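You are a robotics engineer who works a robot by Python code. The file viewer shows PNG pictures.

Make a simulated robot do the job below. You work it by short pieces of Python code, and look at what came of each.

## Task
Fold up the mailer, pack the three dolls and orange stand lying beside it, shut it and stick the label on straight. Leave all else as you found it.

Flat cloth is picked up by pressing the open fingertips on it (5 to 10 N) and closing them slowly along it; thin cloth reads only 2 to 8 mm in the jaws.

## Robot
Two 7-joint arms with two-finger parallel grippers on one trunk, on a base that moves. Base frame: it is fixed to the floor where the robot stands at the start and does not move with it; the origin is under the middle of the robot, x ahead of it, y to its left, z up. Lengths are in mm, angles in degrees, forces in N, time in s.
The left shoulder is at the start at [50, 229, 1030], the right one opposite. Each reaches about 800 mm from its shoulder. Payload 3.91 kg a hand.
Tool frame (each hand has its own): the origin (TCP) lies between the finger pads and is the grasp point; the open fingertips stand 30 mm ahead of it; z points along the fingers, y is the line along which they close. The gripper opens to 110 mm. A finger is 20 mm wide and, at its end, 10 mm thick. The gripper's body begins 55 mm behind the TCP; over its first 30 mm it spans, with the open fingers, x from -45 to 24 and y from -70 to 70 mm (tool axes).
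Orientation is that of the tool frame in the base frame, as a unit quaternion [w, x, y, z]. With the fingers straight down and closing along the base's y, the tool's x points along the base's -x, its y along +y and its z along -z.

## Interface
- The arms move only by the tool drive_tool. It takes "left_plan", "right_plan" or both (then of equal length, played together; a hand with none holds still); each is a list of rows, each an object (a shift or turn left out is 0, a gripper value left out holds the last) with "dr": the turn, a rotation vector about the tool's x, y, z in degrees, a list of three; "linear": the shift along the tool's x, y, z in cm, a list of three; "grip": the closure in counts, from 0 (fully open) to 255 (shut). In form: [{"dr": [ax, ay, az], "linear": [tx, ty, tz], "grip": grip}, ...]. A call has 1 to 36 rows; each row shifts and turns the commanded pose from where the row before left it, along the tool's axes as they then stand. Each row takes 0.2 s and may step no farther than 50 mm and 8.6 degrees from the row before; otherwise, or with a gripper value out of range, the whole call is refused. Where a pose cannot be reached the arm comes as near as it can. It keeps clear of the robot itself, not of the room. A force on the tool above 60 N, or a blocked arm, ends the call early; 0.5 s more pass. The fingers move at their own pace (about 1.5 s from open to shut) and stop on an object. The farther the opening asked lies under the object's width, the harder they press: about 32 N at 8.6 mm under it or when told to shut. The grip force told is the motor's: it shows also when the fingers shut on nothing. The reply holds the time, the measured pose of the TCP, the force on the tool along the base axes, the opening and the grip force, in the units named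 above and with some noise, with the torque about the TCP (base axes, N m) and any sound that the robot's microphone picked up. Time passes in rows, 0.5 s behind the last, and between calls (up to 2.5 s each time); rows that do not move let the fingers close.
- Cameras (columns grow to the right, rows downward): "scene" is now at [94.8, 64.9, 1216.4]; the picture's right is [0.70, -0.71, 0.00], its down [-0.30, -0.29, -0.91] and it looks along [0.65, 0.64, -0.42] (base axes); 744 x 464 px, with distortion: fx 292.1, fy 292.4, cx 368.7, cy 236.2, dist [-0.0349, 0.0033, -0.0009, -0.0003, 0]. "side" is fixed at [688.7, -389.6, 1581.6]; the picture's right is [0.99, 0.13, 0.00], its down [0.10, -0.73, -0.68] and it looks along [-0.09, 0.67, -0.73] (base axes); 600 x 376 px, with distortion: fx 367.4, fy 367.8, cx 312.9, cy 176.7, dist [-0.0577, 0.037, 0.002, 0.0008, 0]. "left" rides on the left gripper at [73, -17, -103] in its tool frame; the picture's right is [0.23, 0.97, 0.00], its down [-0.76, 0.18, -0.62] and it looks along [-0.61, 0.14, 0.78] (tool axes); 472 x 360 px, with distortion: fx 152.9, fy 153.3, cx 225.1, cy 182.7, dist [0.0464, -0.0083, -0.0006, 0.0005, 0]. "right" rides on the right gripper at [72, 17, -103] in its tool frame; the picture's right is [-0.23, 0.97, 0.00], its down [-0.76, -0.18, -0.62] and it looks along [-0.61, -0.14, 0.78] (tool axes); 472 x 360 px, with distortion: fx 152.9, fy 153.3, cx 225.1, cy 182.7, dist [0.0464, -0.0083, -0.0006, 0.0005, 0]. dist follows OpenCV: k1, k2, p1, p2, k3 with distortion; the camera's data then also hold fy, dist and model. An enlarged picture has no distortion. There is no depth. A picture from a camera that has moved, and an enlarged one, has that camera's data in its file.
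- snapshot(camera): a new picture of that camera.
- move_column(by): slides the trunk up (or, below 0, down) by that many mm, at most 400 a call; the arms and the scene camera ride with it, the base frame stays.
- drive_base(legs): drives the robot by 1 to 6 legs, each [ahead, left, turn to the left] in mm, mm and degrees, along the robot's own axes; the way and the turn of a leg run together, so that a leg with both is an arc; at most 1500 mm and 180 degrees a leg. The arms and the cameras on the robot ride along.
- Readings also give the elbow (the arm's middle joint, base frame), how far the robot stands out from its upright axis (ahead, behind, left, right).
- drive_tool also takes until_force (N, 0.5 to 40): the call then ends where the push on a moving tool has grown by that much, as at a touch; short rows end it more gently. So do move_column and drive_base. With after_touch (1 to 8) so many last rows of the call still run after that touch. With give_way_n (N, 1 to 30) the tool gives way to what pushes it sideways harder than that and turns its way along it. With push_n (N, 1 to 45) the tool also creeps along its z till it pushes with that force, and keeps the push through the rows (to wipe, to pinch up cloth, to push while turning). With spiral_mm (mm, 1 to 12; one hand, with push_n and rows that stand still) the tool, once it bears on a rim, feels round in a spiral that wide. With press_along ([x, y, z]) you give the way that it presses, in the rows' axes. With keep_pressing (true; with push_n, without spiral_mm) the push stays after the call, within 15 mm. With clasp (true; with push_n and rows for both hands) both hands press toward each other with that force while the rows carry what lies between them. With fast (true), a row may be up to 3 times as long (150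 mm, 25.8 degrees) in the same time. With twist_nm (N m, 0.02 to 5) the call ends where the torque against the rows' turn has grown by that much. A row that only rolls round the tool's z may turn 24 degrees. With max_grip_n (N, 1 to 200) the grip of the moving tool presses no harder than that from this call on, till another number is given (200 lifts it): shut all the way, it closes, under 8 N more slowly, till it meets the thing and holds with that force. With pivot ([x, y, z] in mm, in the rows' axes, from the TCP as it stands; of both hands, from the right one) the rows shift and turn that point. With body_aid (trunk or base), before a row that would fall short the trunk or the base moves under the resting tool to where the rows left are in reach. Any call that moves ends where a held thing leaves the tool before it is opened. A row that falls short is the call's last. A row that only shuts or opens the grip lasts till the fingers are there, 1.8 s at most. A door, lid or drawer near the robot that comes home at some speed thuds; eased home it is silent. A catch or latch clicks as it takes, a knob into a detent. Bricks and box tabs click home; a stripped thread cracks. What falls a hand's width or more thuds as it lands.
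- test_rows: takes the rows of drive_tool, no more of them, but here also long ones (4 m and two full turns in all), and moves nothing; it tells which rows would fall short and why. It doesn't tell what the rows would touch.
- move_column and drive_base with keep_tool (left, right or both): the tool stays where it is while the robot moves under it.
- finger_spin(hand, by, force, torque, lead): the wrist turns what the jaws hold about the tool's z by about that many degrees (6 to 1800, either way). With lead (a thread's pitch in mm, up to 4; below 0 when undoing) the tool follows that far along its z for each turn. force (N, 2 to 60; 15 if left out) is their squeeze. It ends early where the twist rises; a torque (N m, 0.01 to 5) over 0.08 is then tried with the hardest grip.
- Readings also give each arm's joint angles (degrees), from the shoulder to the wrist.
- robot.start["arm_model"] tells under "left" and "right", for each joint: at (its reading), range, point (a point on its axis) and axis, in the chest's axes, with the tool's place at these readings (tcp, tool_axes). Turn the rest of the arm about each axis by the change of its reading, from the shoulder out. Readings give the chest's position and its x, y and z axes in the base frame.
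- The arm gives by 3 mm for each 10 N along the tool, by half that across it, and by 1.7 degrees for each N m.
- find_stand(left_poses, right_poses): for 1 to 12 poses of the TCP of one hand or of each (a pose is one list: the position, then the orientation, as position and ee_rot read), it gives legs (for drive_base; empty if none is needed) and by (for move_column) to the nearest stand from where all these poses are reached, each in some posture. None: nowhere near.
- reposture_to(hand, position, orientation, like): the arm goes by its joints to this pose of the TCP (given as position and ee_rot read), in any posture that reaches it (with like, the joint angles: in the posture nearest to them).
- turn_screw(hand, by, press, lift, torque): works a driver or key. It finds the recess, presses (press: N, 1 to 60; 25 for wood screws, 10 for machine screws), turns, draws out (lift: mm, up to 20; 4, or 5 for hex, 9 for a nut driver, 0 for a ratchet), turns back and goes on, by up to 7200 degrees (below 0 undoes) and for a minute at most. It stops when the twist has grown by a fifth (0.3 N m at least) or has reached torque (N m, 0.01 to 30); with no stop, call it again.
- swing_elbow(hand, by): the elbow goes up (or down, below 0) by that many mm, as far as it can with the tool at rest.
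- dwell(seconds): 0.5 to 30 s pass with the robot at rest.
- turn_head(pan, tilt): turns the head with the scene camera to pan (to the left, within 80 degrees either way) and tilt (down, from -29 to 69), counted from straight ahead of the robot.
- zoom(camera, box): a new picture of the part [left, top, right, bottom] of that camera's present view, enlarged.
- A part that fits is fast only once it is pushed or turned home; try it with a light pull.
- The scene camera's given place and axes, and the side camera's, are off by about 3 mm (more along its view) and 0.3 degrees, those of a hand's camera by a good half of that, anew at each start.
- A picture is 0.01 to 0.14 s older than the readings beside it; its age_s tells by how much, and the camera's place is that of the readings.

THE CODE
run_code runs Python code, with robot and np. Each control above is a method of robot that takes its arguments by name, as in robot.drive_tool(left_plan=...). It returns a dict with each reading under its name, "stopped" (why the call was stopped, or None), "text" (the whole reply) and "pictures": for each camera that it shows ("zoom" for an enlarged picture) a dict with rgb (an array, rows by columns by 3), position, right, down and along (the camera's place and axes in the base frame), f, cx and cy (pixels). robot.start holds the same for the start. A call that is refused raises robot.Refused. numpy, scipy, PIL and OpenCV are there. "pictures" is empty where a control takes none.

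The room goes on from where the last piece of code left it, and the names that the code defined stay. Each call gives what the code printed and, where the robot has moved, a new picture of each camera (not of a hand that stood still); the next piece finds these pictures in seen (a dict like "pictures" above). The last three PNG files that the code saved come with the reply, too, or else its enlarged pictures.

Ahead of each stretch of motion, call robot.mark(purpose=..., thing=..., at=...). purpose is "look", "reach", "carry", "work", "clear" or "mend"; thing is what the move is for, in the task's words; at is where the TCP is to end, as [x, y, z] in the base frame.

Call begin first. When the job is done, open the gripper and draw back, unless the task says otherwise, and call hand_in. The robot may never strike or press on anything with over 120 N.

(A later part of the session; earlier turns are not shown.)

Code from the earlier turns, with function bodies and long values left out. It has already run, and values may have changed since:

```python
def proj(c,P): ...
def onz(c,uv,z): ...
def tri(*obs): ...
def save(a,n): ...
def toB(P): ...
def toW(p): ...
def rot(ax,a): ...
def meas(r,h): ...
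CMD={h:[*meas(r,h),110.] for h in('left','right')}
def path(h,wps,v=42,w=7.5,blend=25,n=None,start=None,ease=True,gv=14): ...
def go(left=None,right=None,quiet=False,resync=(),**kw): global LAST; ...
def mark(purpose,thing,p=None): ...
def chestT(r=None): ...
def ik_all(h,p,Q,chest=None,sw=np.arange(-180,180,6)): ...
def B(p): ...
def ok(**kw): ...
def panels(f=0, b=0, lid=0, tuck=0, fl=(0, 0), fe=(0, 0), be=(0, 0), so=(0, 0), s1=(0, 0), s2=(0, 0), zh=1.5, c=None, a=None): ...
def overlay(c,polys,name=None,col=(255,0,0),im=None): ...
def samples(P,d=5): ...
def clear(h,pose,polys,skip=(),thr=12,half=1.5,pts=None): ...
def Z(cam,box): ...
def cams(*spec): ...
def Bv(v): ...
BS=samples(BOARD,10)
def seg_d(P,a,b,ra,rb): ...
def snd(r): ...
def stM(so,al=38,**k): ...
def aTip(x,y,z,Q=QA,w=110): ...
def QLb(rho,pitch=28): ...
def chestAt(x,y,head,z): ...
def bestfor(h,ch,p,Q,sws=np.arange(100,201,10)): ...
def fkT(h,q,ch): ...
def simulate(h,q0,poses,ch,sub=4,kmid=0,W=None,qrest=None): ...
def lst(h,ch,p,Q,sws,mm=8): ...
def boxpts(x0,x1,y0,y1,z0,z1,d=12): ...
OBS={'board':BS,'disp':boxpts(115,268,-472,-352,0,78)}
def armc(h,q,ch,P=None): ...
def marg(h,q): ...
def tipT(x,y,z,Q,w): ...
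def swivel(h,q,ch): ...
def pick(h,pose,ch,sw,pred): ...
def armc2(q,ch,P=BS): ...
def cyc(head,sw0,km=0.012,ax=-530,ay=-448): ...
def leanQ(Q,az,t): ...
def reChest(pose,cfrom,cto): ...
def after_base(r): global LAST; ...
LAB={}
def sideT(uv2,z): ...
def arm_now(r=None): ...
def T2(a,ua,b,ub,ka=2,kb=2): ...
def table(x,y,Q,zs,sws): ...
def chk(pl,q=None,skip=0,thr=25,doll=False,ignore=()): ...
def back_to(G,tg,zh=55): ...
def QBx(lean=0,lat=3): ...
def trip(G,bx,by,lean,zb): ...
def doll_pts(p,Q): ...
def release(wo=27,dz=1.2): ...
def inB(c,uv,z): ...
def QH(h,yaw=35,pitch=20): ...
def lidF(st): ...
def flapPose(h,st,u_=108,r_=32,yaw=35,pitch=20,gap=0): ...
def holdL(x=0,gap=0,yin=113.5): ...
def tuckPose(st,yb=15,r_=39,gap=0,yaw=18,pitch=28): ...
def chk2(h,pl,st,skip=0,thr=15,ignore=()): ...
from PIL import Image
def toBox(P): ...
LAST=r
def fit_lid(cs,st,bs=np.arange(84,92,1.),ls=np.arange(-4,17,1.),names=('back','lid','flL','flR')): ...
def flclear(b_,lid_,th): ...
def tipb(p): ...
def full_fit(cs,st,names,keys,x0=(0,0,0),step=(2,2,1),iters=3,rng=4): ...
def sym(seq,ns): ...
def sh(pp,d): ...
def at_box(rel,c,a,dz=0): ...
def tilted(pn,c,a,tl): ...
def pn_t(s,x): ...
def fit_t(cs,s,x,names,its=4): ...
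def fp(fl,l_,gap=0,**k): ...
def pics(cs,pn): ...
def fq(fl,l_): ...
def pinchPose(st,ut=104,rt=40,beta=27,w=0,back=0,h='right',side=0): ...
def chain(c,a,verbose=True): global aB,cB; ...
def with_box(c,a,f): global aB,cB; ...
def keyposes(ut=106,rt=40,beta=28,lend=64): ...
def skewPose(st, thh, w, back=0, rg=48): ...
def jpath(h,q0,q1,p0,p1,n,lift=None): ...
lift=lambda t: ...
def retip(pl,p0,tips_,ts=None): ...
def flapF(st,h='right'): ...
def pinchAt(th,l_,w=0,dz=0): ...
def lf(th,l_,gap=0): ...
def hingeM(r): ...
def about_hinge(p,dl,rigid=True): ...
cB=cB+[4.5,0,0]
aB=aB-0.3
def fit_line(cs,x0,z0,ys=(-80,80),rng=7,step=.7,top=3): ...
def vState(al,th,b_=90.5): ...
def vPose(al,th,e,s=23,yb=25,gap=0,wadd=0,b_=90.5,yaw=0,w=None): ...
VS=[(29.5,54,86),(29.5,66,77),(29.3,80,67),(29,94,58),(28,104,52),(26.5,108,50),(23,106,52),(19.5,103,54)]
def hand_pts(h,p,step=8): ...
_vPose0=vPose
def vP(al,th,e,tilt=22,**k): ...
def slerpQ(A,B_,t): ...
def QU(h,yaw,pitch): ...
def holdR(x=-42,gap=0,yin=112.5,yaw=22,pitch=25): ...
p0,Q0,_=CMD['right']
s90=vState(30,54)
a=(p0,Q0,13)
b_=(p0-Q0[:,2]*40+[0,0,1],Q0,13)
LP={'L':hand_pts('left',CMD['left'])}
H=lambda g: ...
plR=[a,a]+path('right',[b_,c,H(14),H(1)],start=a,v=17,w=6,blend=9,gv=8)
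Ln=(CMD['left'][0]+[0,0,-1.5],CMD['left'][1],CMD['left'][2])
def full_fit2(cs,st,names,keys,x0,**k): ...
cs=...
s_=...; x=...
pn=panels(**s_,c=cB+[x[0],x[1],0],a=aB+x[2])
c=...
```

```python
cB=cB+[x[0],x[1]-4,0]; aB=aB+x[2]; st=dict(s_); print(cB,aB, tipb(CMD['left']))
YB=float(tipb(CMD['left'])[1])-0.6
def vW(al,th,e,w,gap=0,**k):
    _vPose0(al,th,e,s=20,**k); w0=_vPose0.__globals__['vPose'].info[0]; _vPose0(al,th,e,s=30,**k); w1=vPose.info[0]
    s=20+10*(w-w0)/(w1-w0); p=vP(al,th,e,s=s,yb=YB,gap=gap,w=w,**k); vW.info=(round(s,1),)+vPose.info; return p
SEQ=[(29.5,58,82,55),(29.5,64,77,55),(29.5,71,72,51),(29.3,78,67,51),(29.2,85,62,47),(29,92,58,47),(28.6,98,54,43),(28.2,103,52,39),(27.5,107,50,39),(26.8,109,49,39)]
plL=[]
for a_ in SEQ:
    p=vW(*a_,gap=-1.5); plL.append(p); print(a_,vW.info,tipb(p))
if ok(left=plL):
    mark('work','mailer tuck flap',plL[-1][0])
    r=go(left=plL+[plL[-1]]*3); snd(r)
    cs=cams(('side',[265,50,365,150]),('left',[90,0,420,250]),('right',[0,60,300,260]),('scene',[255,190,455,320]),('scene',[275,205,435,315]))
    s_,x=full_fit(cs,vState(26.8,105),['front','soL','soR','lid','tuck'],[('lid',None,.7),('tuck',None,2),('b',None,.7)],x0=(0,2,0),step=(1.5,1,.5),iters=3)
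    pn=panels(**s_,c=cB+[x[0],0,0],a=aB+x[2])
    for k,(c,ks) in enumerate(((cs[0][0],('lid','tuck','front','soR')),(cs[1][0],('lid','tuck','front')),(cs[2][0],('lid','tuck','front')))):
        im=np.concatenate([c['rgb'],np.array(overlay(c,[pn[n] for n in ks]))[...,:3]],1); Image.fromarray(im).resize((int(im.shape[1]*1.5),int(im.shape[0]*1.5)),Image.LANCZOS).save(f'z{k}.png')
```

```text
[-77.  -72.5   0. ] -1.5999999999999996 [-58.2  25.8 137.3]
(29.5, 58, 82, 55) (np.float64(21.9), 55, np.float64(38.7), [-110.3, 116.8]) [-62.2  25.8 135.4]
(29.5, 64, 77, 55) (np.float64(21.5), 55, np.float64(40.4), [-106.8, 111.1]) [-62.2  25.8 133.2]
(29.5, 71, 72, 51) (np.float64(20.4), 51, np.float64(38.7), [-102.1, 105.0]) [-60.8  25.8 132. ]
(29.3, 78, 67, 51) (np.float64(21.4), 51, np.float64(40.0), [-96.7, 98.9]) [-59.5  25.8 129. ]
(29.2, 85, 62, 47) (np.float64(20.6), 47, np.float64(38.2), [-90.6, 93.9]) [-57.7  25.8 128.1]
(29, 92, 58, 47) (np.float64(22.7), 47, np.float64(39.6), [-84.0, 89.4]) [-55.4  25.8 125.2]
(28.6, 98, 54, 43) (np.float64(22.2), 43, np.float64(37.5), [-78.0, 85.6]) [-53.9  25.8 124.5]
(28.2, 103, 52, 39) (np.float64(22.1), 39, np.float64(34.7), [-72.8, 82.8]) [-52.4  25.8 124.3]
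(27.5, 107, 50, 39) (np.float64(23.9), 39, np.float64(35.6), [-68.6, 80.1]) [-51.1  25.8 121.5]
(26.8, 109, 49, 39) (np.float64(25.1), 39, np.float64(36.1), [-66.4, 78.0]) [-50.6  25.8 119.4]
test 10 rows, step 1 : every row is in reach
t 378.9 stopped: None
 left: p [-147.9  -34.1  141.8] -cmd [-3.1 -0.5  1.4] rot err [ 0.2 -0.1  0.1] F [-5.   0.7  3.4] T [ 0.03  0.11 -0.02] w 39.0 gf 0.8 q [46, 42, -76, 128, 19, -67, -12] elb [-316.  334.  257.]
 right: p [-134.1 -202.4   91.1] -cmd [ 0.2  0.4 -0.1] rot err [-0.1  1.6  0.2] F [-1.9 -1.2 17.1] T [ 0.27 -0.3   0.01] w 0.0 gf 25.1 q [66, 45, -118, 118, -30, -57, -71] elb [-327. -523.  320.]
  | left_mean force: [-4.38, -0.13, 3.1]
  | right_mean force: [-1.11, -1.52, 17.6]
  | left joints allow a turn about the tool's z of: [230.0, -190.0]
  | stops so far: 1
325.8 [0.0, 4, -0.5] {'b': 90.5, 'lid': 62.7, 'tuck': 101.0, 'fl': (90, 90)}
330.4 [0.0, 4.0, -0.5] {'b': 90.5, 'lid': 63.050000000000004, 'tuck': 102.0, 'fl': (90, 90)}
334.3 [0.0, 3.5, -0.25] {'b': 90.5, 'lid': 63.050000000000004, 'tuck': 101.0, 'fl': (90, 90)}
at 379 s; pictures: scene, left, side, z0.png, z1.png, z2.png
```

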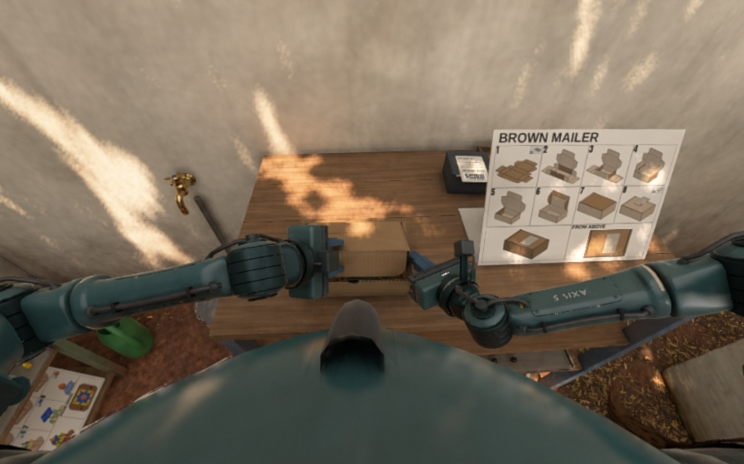

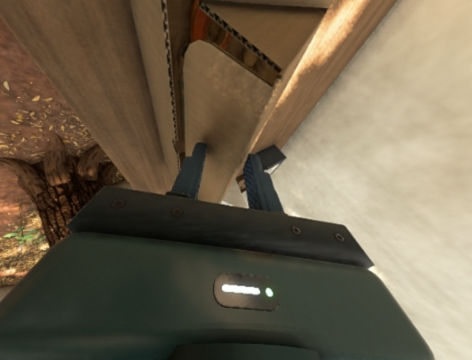

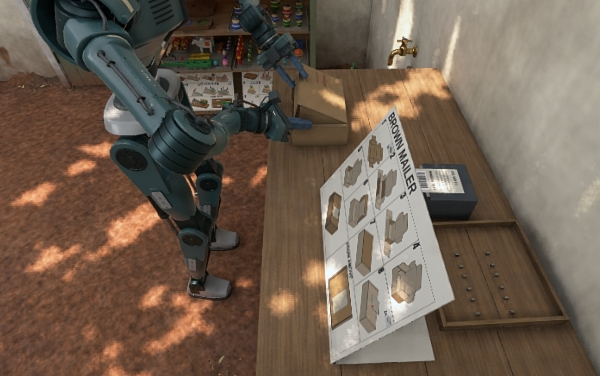

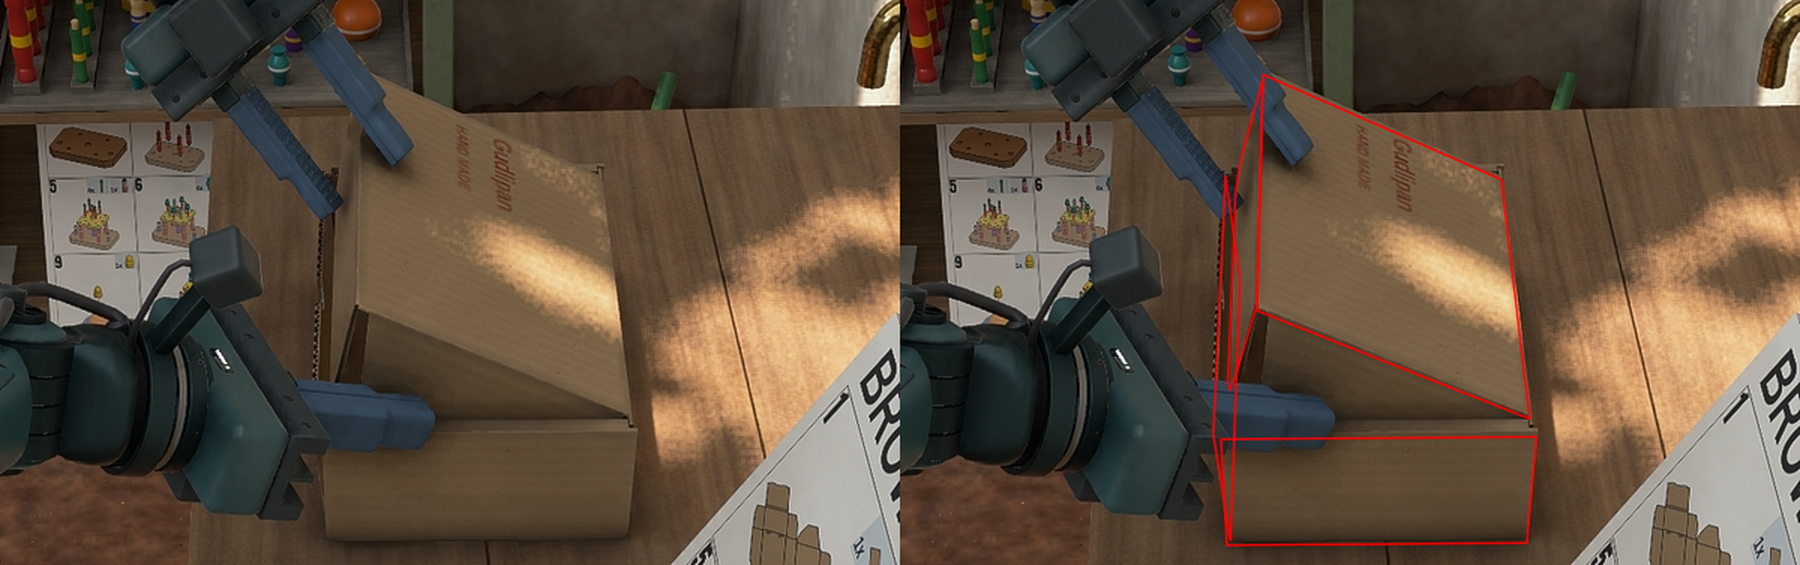

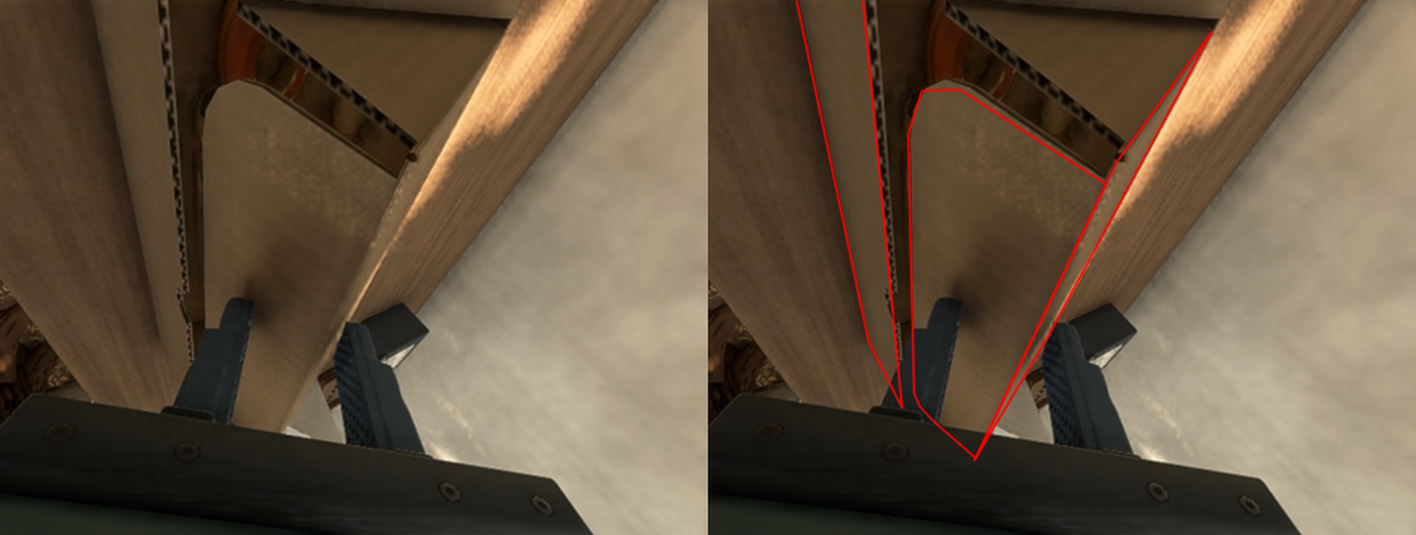

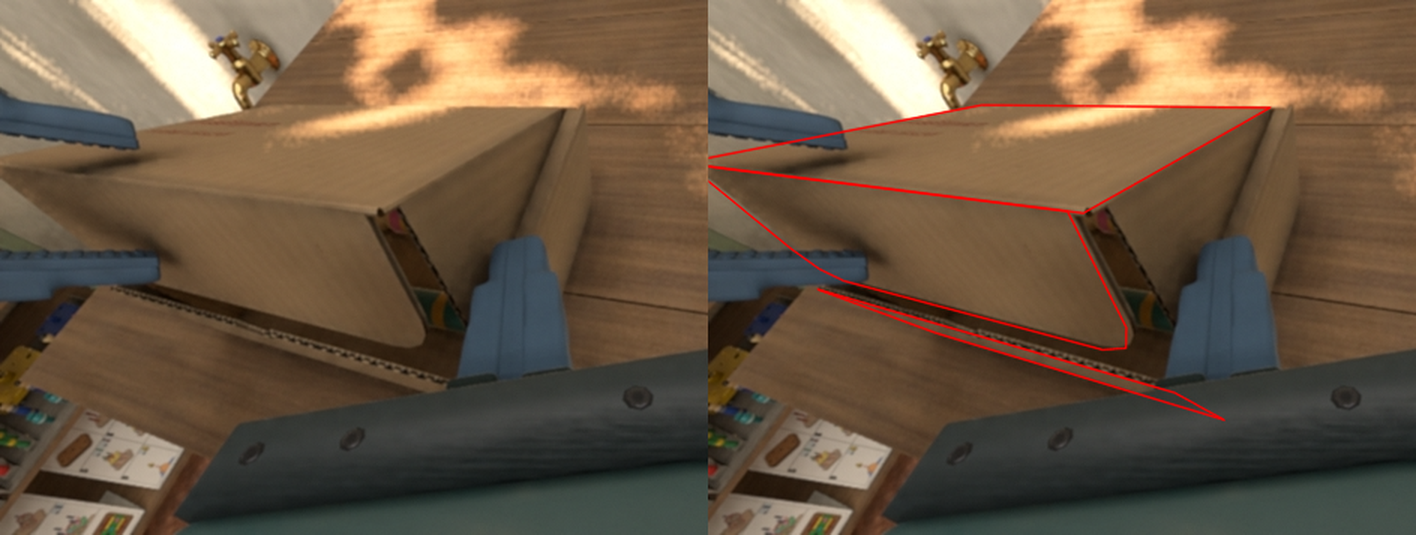

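```python
st=dict(s_); aB+=-0.2
for al in (12,6,0): print(al,clear('right',(*meas(LAST,'right'),1),{k:v for k,v in panels(**vState(al,92)).items() if k in('lid','tuck','flR')},thr=10))
L0=tuple(CMD['left']); L0=(L0[0]+Bv([1.2,0,0]),L0[1],L0[2])
plL=[about_hinge(L0,d) for d in (0.6,2.2,4,5.8,7.2)]
def topPose(al,e,w,s=25,gap=-1.5): return vP(al,92,e,s=s,yb=YB,gap=gap,w=w)
plL+=[topPose(18.3,48,45),topPose(17,54,53),topPose(15,58,61),topPose(12.5,58,61),topPose(10,58,61),topPose(7.5,58,61),topPose(5.5,58,61)]
als=[25.9,24.3,22.5,20.7,19.3,18.3,17,15,12.5,10,7.5,5.5]
for al,p in zip(als,plL): print(al,tipb(p),clear('left',p,{'front':panels(**st)['front']},thr=15))
if ok(left=plL):
    mark('work','mailer lid',plL[-1][0])
    r=go(left=plL+[plL[-1]]*3,until_force=9); snd(r)
    cs=cams(('side',[265,60,365,150]),('left',[90,0,420,250]),('right',[0,60,300,260]),('scene',[255,200,455,330]))
    for k in range(3): Image.fromarray(cs[k][0]['rgb']).resize((int(cs[k][0]['rgb'].shape[1]*1.6),int(cs[k][0]['rgb'].shape[0]*1.6)),Image.LANCZOS).save(f'z{k}.png')
```

```text
12 {'f-:lid': 5.7, 'F-:lid': 5.9, 'f-:flR': 1.1, 'F-:flR': 5.9}
6 {'f-:lid': 1.2, 'F-:lid': 7.9, 'f-:flR': 1.4, 'F-:flR': 7.9}
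0 {'f-:lid': 3.1, 'f-:flR': 3.0}
25.9 [-50.   25.6 118.1] {}
24.3 [-51.1  25.6 114.6] {}
22.5 [-52.4  25.6 110.6] {}
20.7 [-53.5  25.6 106.6] {'f-:front': 13.5}
19.3 [-54.2  25.6 103.4] {'f-:front': 10.7}
18.3 [-59.9  25.8 100.3] {'f-:front': 2.4}
17 [-65.4  25.8  97.2] {'f-:front': 5.7}
15 [-71.   25.8  92.5] {'f-:front': 11.8}
12.5 [-72.3  25.8  87.3] {'f-:front': 13.5}
10 [-73.4  25.8  82. ] {}
7.5 [-74.3  25.8  76.6] {}
5.5 [-74.9  25.8  72.3] {}
test 12 rows, step 1 : every row is in reach
t 382.1 stopped: None
 left: p [-165.5  -33.    96.1] -cmd [-0.1 -0.4  0.2] rot err [-0.6  0.1  0.1] F [ 1.5 -0.5  2.5] T [-0.03 -0.1   0.02] w 61.4 gf 1.6 q [43, 42, -77, 124, 23, -64, -12] elb [-325.  334.  245.]
 right: p [-133.9 -202.3   91.1] -cmd [ 0.3  0.5 -0.1] rot err [0.1 1.6 0.2] F [-3.  -1.  18.3] T [ 0.24 -0.34  0.02] w 0.0 gf 25.3 q [66, 45, -118, 119, -30, -57, -71] elb [-327. -523.  320.]
  | left_mean force: [1.37, 0.23, 2.58]
  | right_mean force: [-1.92, -1.43, 18.45]
  | left joints allow a turn about the tool's z of: [230.0, -200.0]
  | stops so far: 1
at 382 s; pictures: scene, left, side, z0.png, z1.png, z2.png
```

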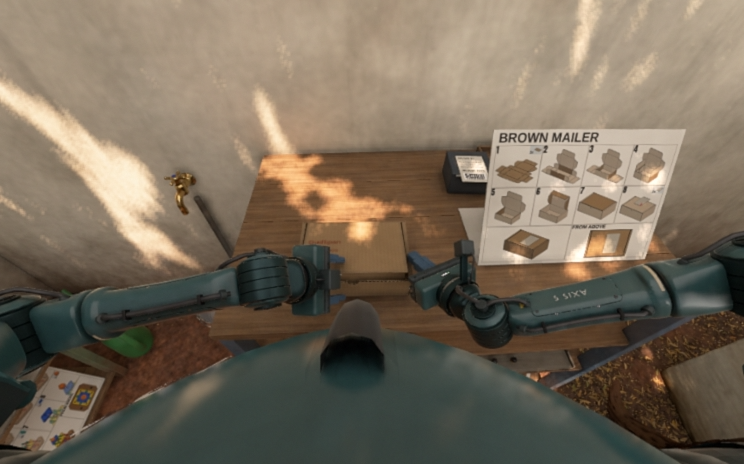

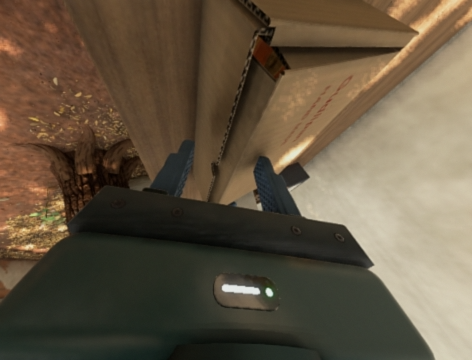

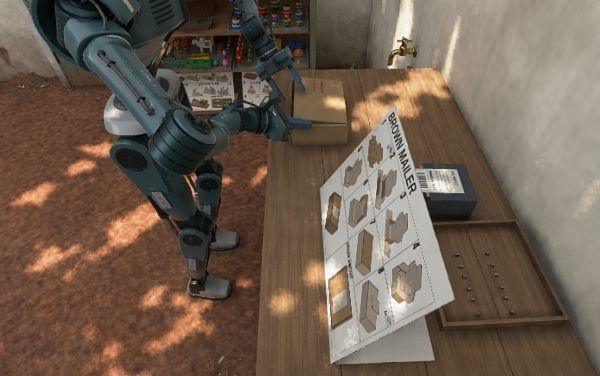

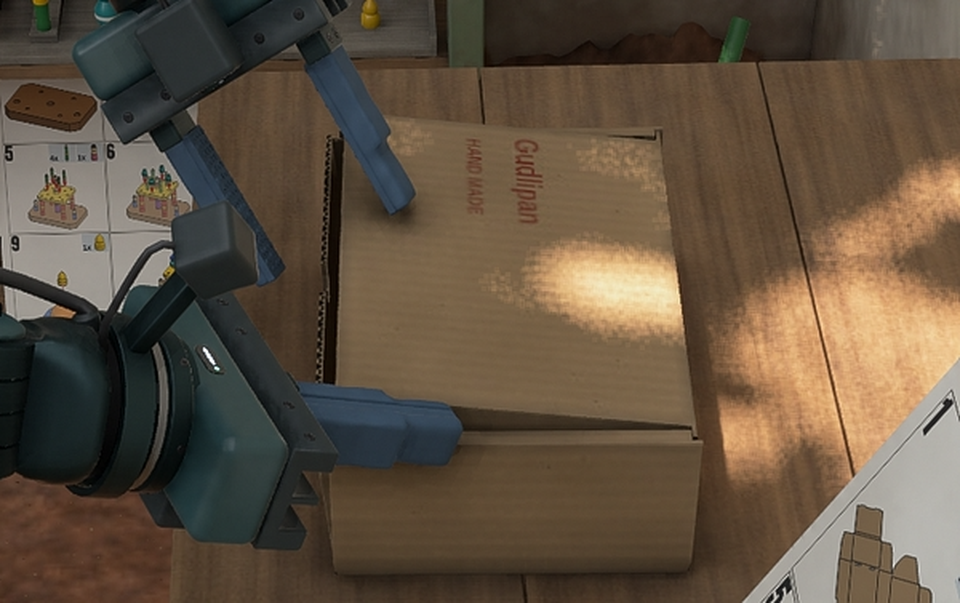

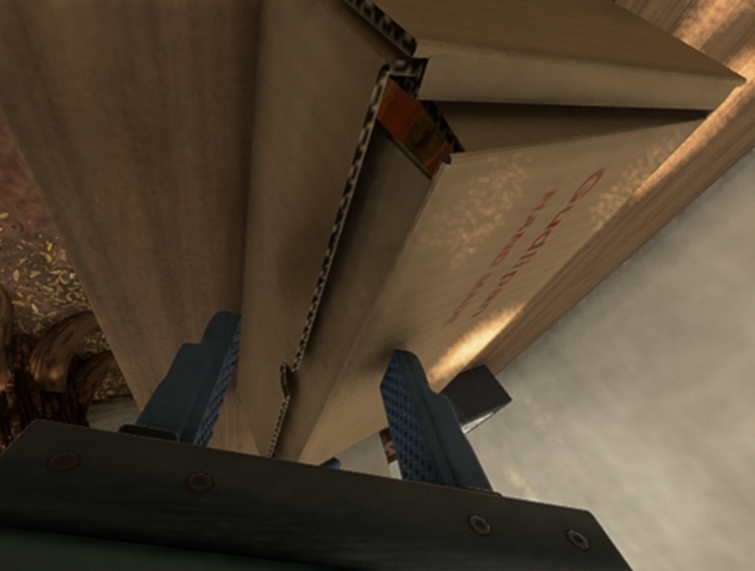

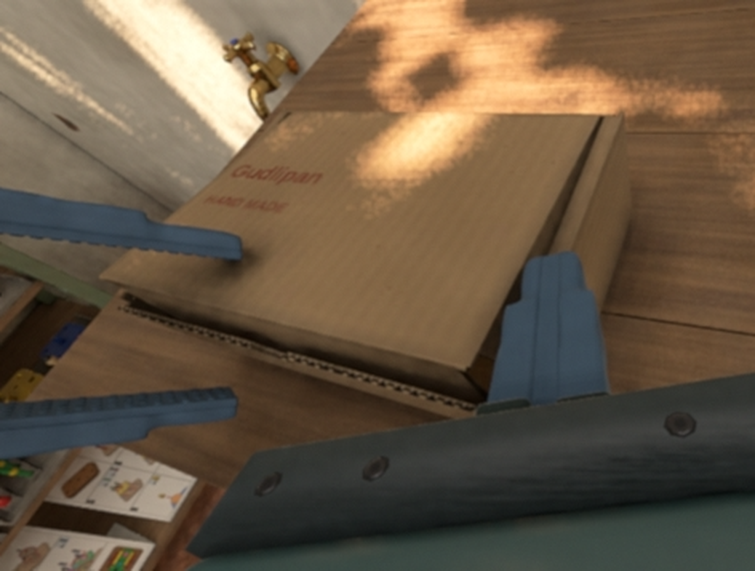

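```python
plL=[topPose(al,58,61) for al in (4.3,2.8,1.3,0,-1.2,-2.4,-3.5,-4.5)]
print([tipb(p).tolist() for p in plL[-2:]],clear('left',plL[-1],{'front':panels(**st)['front']},thr=20))
if ok(left=plL):
    mark('work','mailer lid',plL[-3][0])
    r=go(left=plL,until_force=6); snd(r)
    print(tipb(meas(r,'left')))
    cs=cams(('side',[265,60,365,150]),('left',[90,0,420,250]),('right',[0,60,300,260]),('scene',[255,200,455,330]))
    for k in range(3): Image.fromarray(cs[k][0]['rgb']).resize((int(cs[k][0]['rgb'].shape[1]*1.6),int(cs[k][0]['rgb'].shape[0]*1.6)),Image.LANCZOS).save(f'z{k}.png')
```

```text
[[-75.4, 25.8, 52.9], [-75.3, 25.8, 50.7]] {'f-:front': 19.4}
test 8 rows, step 1 : every row is in reach
t 384.4 stopped: stopped in row 8 (left hand): the force on the tool changed by as much as was asked; the commanded pose now lies on the row's line, as far along as the tool got
 left: p [-167.2  -32.7   78.4] -cmd [-1.4 -0.1  4.1] rot err [-0.7  0.1  0.2] F [-1.  -0.2  3.7] T [-0.01 -0.09  0.02] w 61.0 gf 0.6 q [42, 42, -79, 122, 21, -62, -11] elb [-325.  334.  244.]
 right: p [-132.9 -201.4   92.2] -cmd [1.4 1.4 1. ] rot err [0.1 1.6 0.2] F [-1.6 -1.2 18. ] T [ 0.31 -0.29  0.01] w 0.0 gf 24.7 q [66, 46, -118, 119, -30, -57, -71] elb [-327. -523.  320.]
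  | left joints allow a turn about the tool's z of: [230.0, -200.0]
  | stops so far: 1
  | stopped in row 8 (left hand): the force on the tool changed by as much as was asked; the commanded pose now lies on the row's line, as far along as the tool got
[-76.4  25.7  55. ]
at 384 s; pictures: scene, left, side, z0.png, z1.png, z2.png
```

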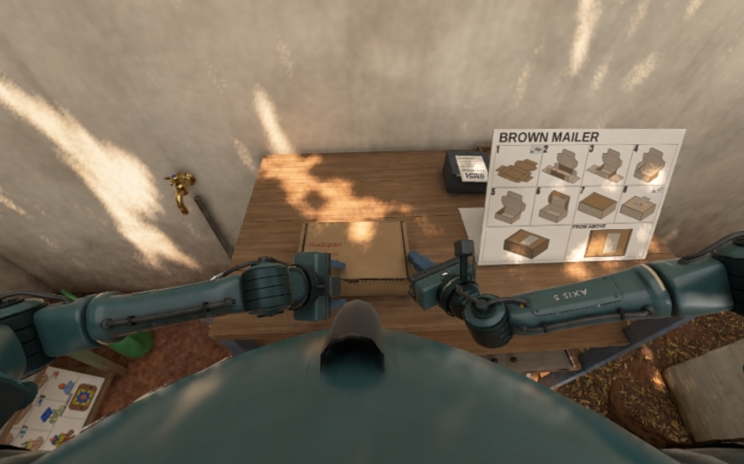

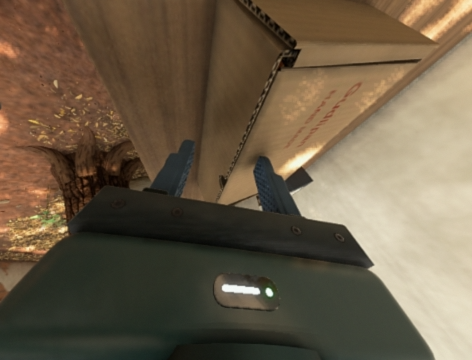

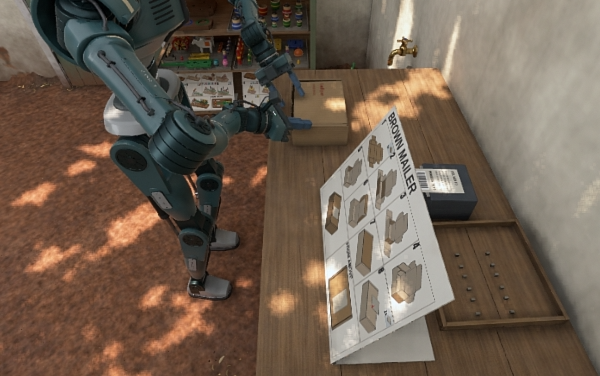

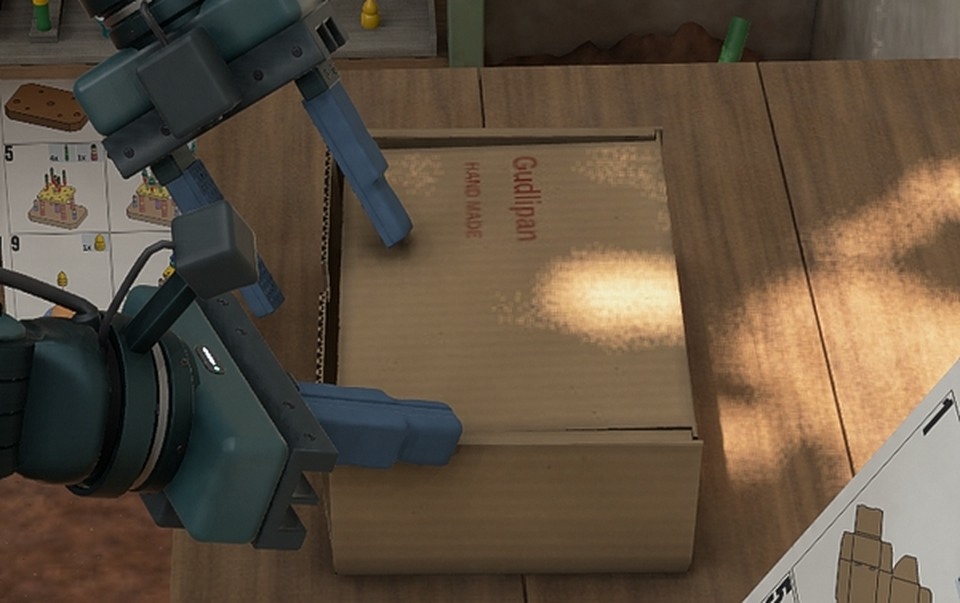

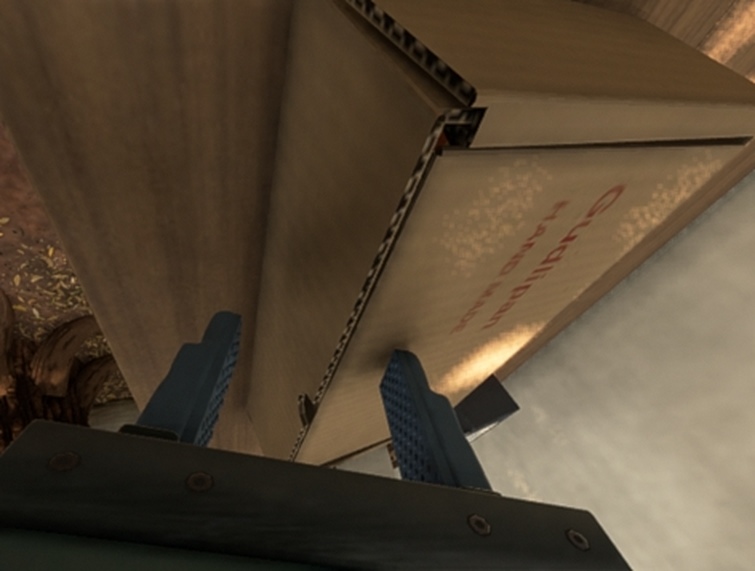

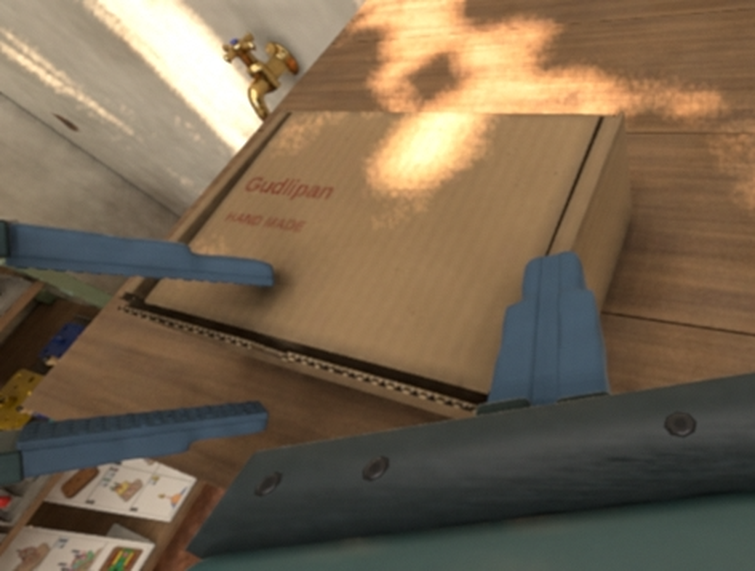

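```python
LAB['sc']=Z('scene',[435,140,505,200]); LAB['side2']=Z('side',[405,155,485,225])
for k in('sc','side2'):
    im=Image.fromarray(LAB[k]['rgb']); print(k,im.size); im.resize((im.width*2,im.height*2),Image.LANCZOS).save(k+'.png')
print({k:(v['rgb'].shape,toB(v['position']).round()) for k,v in LAB.items()})
im=Image.fromarray(LAB['r1']['rgb']); im.resize((im.width*2,im.height*2),Image.LANCZOS).save('r1.png')
```

```text
sc (744, 462)
side2 (600, 377)
{'r1': ((357, 472, 3), array([  -1., -446.,  410.])), 'side': ((377, 600, 3), array([-135., -978.,  720.])), 'r2': ((357, 472, 3), array([ -25., -234.,  367.])), 'sc': ((462, 744, 3), array([-460.,  -82.,  568.])), 'side2': ((377, 600, 3), array([-135., -978.,  720.]))}
at 384 s; pictures: sc.png, side2.png, r1.png
```

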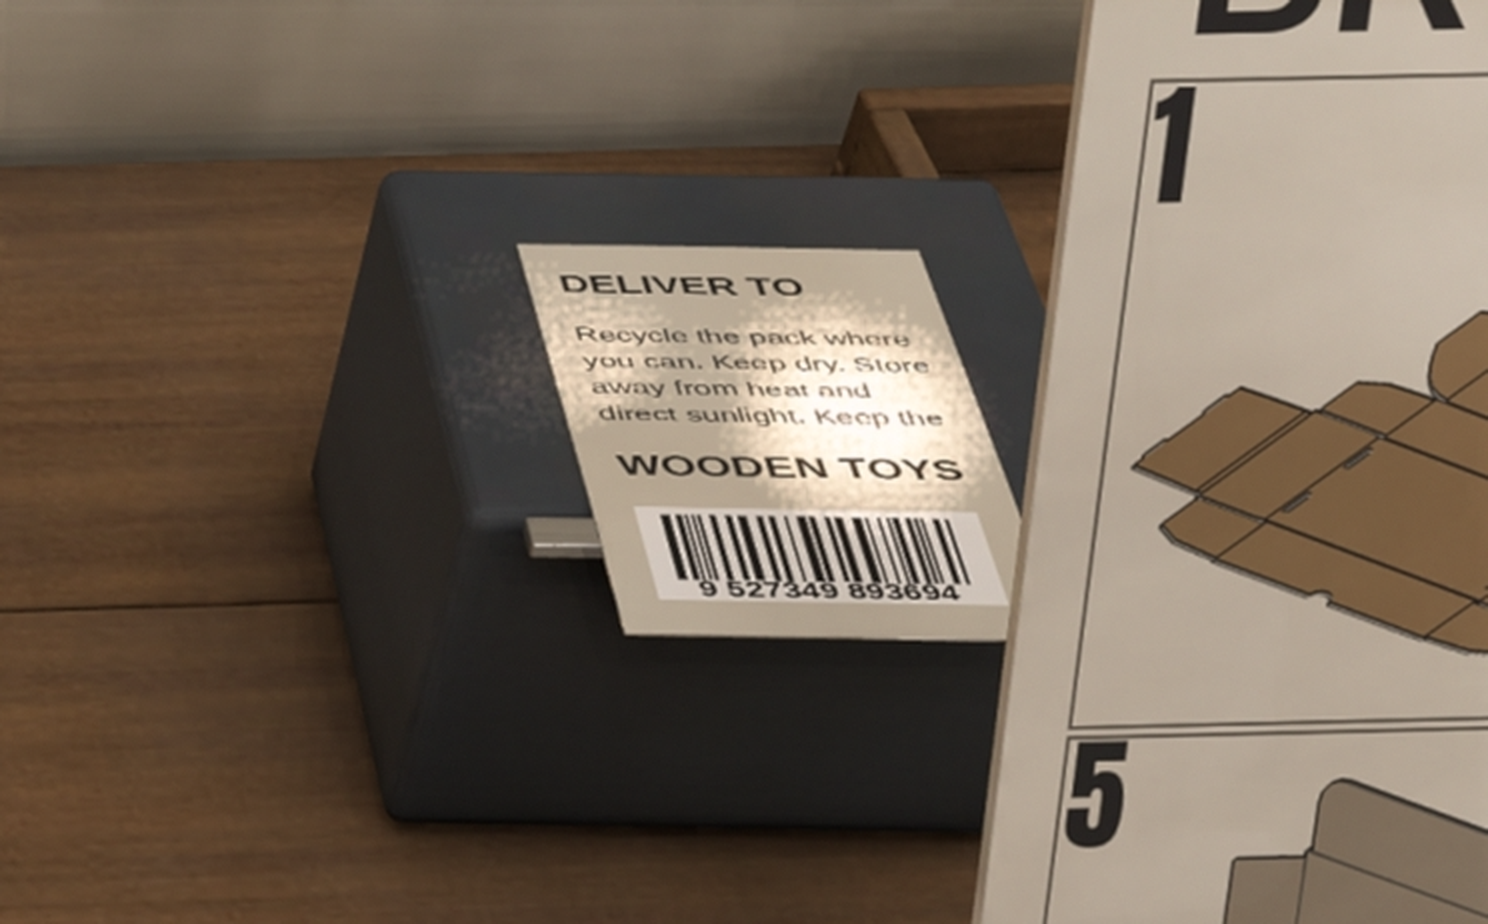

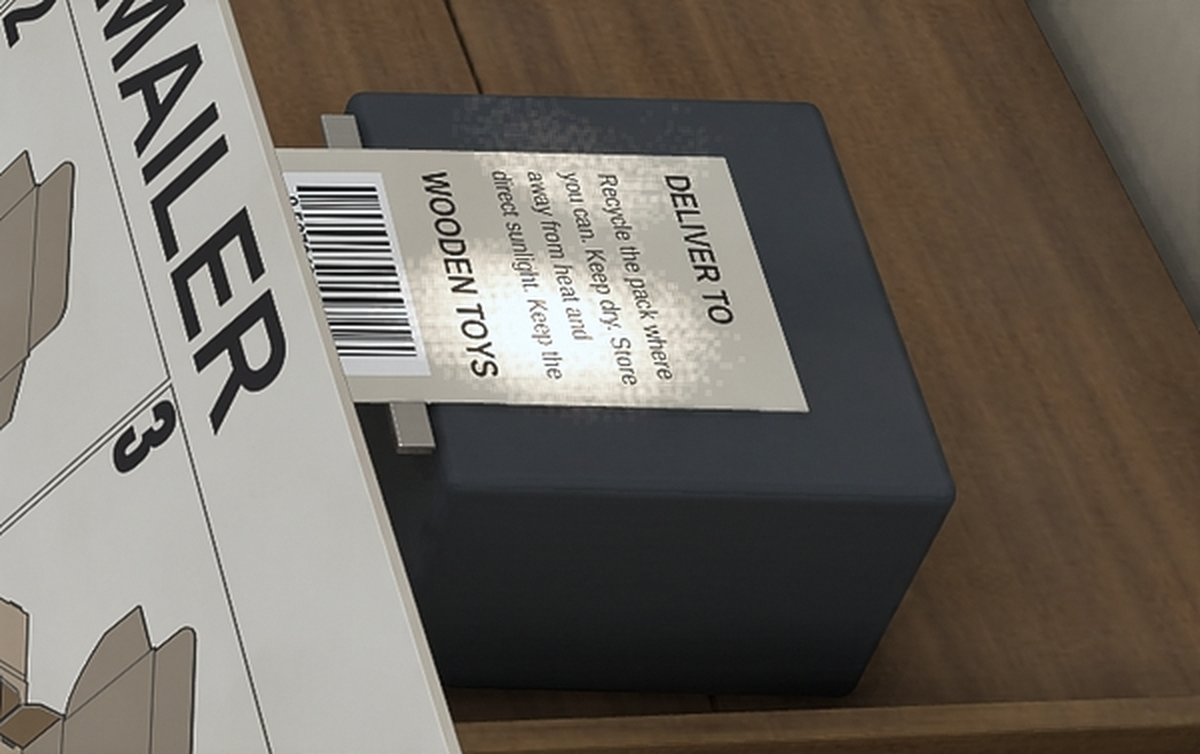

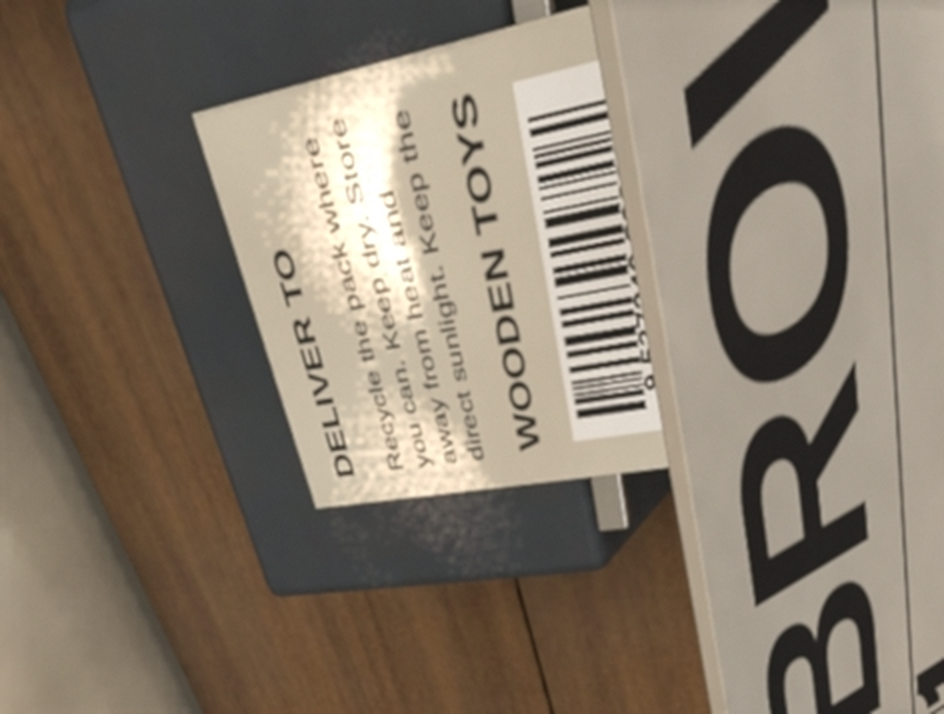

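```python
def TN(obs):
    o=tri(*[(LAB[k],np.array(u)/2) for k,u in obs]); P=o[0] if isinstance(o,tuple) else o
    return toB(P).round(1),[round(float(np.linalg.norm(proj(LAB[k],np.array([P]))[0]-np.array(u)/2)),1) for k,u in obs]
pts={'farL':[('sc',(517,244)),('side2',(725,158)),('r1',(316,508))],
'farR':[('sc',(920,251)),('side2',(808,411)),('r1',(192,114))],
'nearL':[('sc',(624,633)),('r2',(169,492))],
'barL front':[('sc',(533,545)),('side2',(322,115)),('r1',(628,528)),('r2',(181,341))],
'barR front':[('side2',(399,448)),('r2',(657,507))],
'code TL':[('sc',(634,506)),('side2',(384,173)),('r1',(573,441)),('r2',(304,319))],
'code TR':[('sc',(976,512)),('side2',(431,375)),('r1',(513,82)),('r2',(600,422))],
'code BL':[('sc',(660,600)),('r2',(232,456))],'code BR':[('sc',(1007,605)),('r2',(519,557))]}
LP_={}
for k,v in pts.items(): LP_[k],e=TN(v); print(k,LP_[k],e)
for z in (72,74,76): print(z,[toB(onz(LAB['r2'],np.array(u)/2,toW([0,0,z])[2])).round(1) for u in((169,492),(524,619),(304,319),(600,422))],toB(onz(LAB['sc'],np.array([624,633])/2,toW([0,0,z])[2])).round(1))
print({k:(v.min(0).round(),v.max(0).round()) for k,v in OBS.items()})
```

```text
farL [ 246.2 -369.3   73. ] [1.7, 1.5, 2.5]
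farR [ 240.3 -445.2   73.2] [1.8, 1.3, 3.7]
nearL [ 127.7 -360.1   77.3] [7.5, 6.4]
barL front [ 156.1 -351.9   73.8] [6.8, 2.5, 1.0, 6.0]
barR front [ 148.5 -452.4   74.6] [1.3, 2.5]
code TL [ 164.8 -372.1   74.7] [6.9, 3.5, 0.6, 7.0]
code TR [ 160.  -432.4   74.9] [7.3, 2.8, 1.6, 6.2]
code BL [ 136.5 -368.7   77.3] [7.6, 6.5]
code BR [ 130.8 -427.    79.2] [7.2, 7.7]
72 [array([ 130.6, -365. ,   72. ]), array([ 125.1, -441.3,   72. ]), array([ 164.9, -375.5,   72. ]), array([ 160.6, -436.5,   72. ])] [ 133.6 -360.4   72. ]
74 [array([ 129.5, -364.1,   74. ]), array([ 124. , -439.9,   74. ]), array([ 163.6, -374.5,   74. ]), array([ 159.3, -435.2,   74. ])] [ 131.2 -359.3   74. ]
76 [array([ 128.5, -363.2,   76. ]), array([ 123. , -438.5,   76. ]), array([ 162.3, -373.6,   76. ]), array([ 158. , -433.8,   76. ])] [ 128.8 -358.1   76. ]
{'board': (array([ -92., -779.,    3.]), array([  62., -354.,  262.])), 'disp': (array([ 115., -472.,    0.]), array([ 268., -352.,   78.]))}
at 384 s; pictures: none, as the robot has not moved
```

```python
LNL=np.array([130.5,-361.5,73.6]); aL=-4.3
def labF(nl=None,a=None,gam=0):   # origin at near-left corner; x along the label toward its top, y to the left, z up; gam: far end down
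    return (LNL if nl is None else np.array(nl,float),rot('z',aL if a is None else a)@rot('y',gam))
def labPose(F,yaw,w,tx=14,ty=-19,back=0):
    o,M=F; y_=np.radians(yaw); f=np.array([np.cos(y_),-np.sin(y_),0]); x=np.array([np.sin(y_),np.cos(y_),0]); Q=M@np.array([x,np.cross(f,x),f]).T
    return (o+M@[tx,ty,0]-(30+back)*Q[:,2],Q,w)
sC=vState(-1.5,90); BOXP=np.concatenate([samples(panels(**sC)[k],8) for k in('lid','front','back','soL','soR','spL','spR')])
def armc(h,q,ch,P):
    p,Q,pts,_=fkT(h,q,ch); W,E=pts[5],pts[3]; E5=pts[4]
    return min(seg_d(P,W,W+1e-3,48,48),seg_d(P,W,W+(E5-W)*.55,32,34),seg_d(P,W+(E5-W)*.55,E5,38,44),seg_d(P,E5,E,50,55))
def best(h,p,ch,n=2,j6=None):
    o,d=ik_all(h,p[0],p[1],ch,sw=np.arange(20,150,10))
    for x_ in o: x_['c']=min(armc(h,x_['q'],ch,BOXP),armc(h,x_['q'],ch,BS))
    o=[x_ for x_ in o if j6 is None or np.sign(x_['q'][5])==j6]
    o.sort(key=lambda x_:-min(x_['m'],x_['c'],25)-.01*x_['m'])
    return 'd%d '%d+' | '.join('s%d m%d c%d %s'%(x_['s'],x_['m'],x_['c'],np.round(x_['q']).astype(int).tolist()) for x_ in o[:n])
def pickF(gam): 
    M=rot('z',aL)@rot('y',gam); piv=LNL+rot('z',aL)@[30,0,0]; return (piv-M@[30,0,0],M)
def placeF(gam,z=0): 
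    M=rot('z',aB)@rot('y',gam); piv=B([59,18,75.3+z]); return (piv-M@[115,0,0],M)
for yaw in (30,38,46):
    for gam in (10,20):
        p=labPose(pickF(gam),yaw,3)
        print('yaw',yaw,'gam',gam,clear('right',p,{},thr=25,pts={'board':OBS['board'],'box':BOXP}),clear('left',p,{},thr=25,pts={'board':OBS['board'],'box':BOXP}))
        for ch in (chestT(),chestAt(-561,-75,-2.7,320)): print('   R',ch[0][2],best('right',p,ch))
        for ch in (chestAt(-545,-90,-28,330),): print('   L',ch[0][2],best('left',p,ch))
    p=labPose(placeF(20),yaw,3); print(' place',clear('left',p,{},thr=25,pts={'box':BOXP}))
    for ch in (chestT(),chestAt(-561,-75,-2.7,320)): print('   R',ch[0][2],best('right',p,ch))
    print('   L',best('left',p,chestAt(-545,-90,-28,330)))
```

```text
yaw 30 gam 10 {'conn:board': 18.2, 'wrist:box': -4.4, 'body:table': 18.1} {'conn:board': 18.2, 'wrist:box': -4.4, 'body:table': 18.1}
   R 421.0 d581 s50 m32 c26 [45, 10, -54, 44, 132, 57, 10] | s40 m31 c26 [42, 8, -44, 44, 124, 54, 7]
   R 320.0 d532 s30 m32 c26 [39, 10, -33, 67, 132, 58, -18] | s20 m28 c26 [37, 6, -24, 67, 126, 54, -22]
   L 330.0 d544 s90 m38 c25 [69, 15, -97, 62, -22, -43, 26] | s100 m37 c26 [74, 14, -107, 62, -19, -45, 33]
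yaw 30 gam 20 {'conn:board': 17.1, 'neck:board': 23.8, 'wrist:box': 23.9} {'conn:board': 17.1, 'neck:board': 23.8, 'wrist:box': 23.9}
   R 421.0 d571 s30 m29 c48 [41, 7, -34, 49, 133, 53, -15] | s20 m25 c48 [39, 3, -25, 49, 126, 50, -18]
   R 320.0 d527 s20 m28 c48 [40, 6, -23, 68, -42, -60, 143] | s20 m25 c48 [40, 6, -23, 68, 138, 60, -37]
   L 330.0 d538 s80 m39 c48 [67, 17, -85, 64, -6, -39, 8] | s90 m39 c48 [72, 17, -95, 64, -4, -40, 16]
 place {}
   R 421.0 d487 s20 m10 c120 [22, -11, -70, 82, 123, 105, -16] | s20 m7 c120 [22, -11, -70, 82, -57, -105, 164]
   R 320.0 d444 s20 m3 c120 [27, -14, -66, 94, -60, -112, 148] | s20 m3 c120 [27, -14, -66, 94, 120, 112, -32]
   L d192 
yaw 38 gam 10 {'wrist:box': -17.2, 'body:table': 16.5} {'wrist:box': -17.2, 'body:table': 16.5}
   R 421.0 d601 s120 m21 c4 [66, 2, -125, 29, 13, -67, -148] | s110 m21 c4 [64, 3, -115, 29, 4, -67, -151]
   R 320.0 d553 s30 m29 c4 [44, 6, -35, 58, 128, 66, -13] | s40 m28 c4 [47, 10, -44, 58, 135, 70, -10]
   L 330.0 d543 s80 m41 c4 [63, 19, -85, 62, -32, -30, 24] | s70 m40 c4 [57, 18, -75, 62, -33, -28, 15]
yaw 38 gam 20 {'wrist:box': 9.4} {'wrist:box': 9.4}
   R 421.0 d592 s40 m26 c29 [48, 3, -46, 36, 136, 62, -5] | s30 m24 c29 [46, 1, -36, 36, 128, 59, -7]
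   R 320.0 d549 s30 m25 c29 [46, 7, -34, 60, 138, 70, -27] | s20 m25 c29 [44, 2, -25, 60, 131, 66, -30]
   L 330.0 d537 s90 m43 c29 [71, 20, -95, 64, -11, -29, 21] | s80 m43 c29 [66, 20, -84, 64, -9, -28, 9]
 place {'f-:box': 24.9, 'body:box': 20.7, 'cam:box': 23.4}
   R 421.0 d516 s20 m4 c105 [25, -16, -69, 72, -58, -110, 167] | s20 m4 c105 [25, -16, -69, 72, 122, 110, -13]
   R 320.0 d474 
   L d202 
yaw 46 gam 10 {'wrist:box': -20.6, 'body:table': 14.7} {'wrist:box': -20.6, 'body:table': 14.7}
   R 421.0 d624 
   R 320.0 d577 s40 m27 c-11 [52, 4, -46, 46, 133, 75, -5] | s30 m24 c-11 [49, 1, -37, 46, 124, 72, -8]
   L 330.0 d548 s90 m44 c-11 [67, 21, -94, 60, -47, -23, 46] | s100 m42 c-11 [72, 20, -105, 60, -46, -27, 54]
yaw 46 gam 20 {'wrist:box': 9.4} {'wrist:box': 9.4}
   R 421.0 d616 
   R 320.0 d574 s30 m24 c16 [51, 2, -36, 48, 133, 75, -21] | s20 m21 c16 [49, -2, -27, 48, 125, 72, -23]
   L 330.0 d543 s90 m45 c16 [70, 22, -93, 62, -23, -18, 31] | s80 m45 c16 [65, 22, -83, 62, -16, -16, 14]
 place {'f-:box': 24.5, 'body:box': 10.3, 'cam:box': 14.5}
   R 421.0 d546 s20 m0 c91 [28, -22, -67, 61, -58, -115, 171] | s20 m0 c91 [28, -22, -67, 61, 122, 115, -9]
   R 320.0 d505 
   L d219
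at 384 s; pictures: none, as the robot has not moved
```

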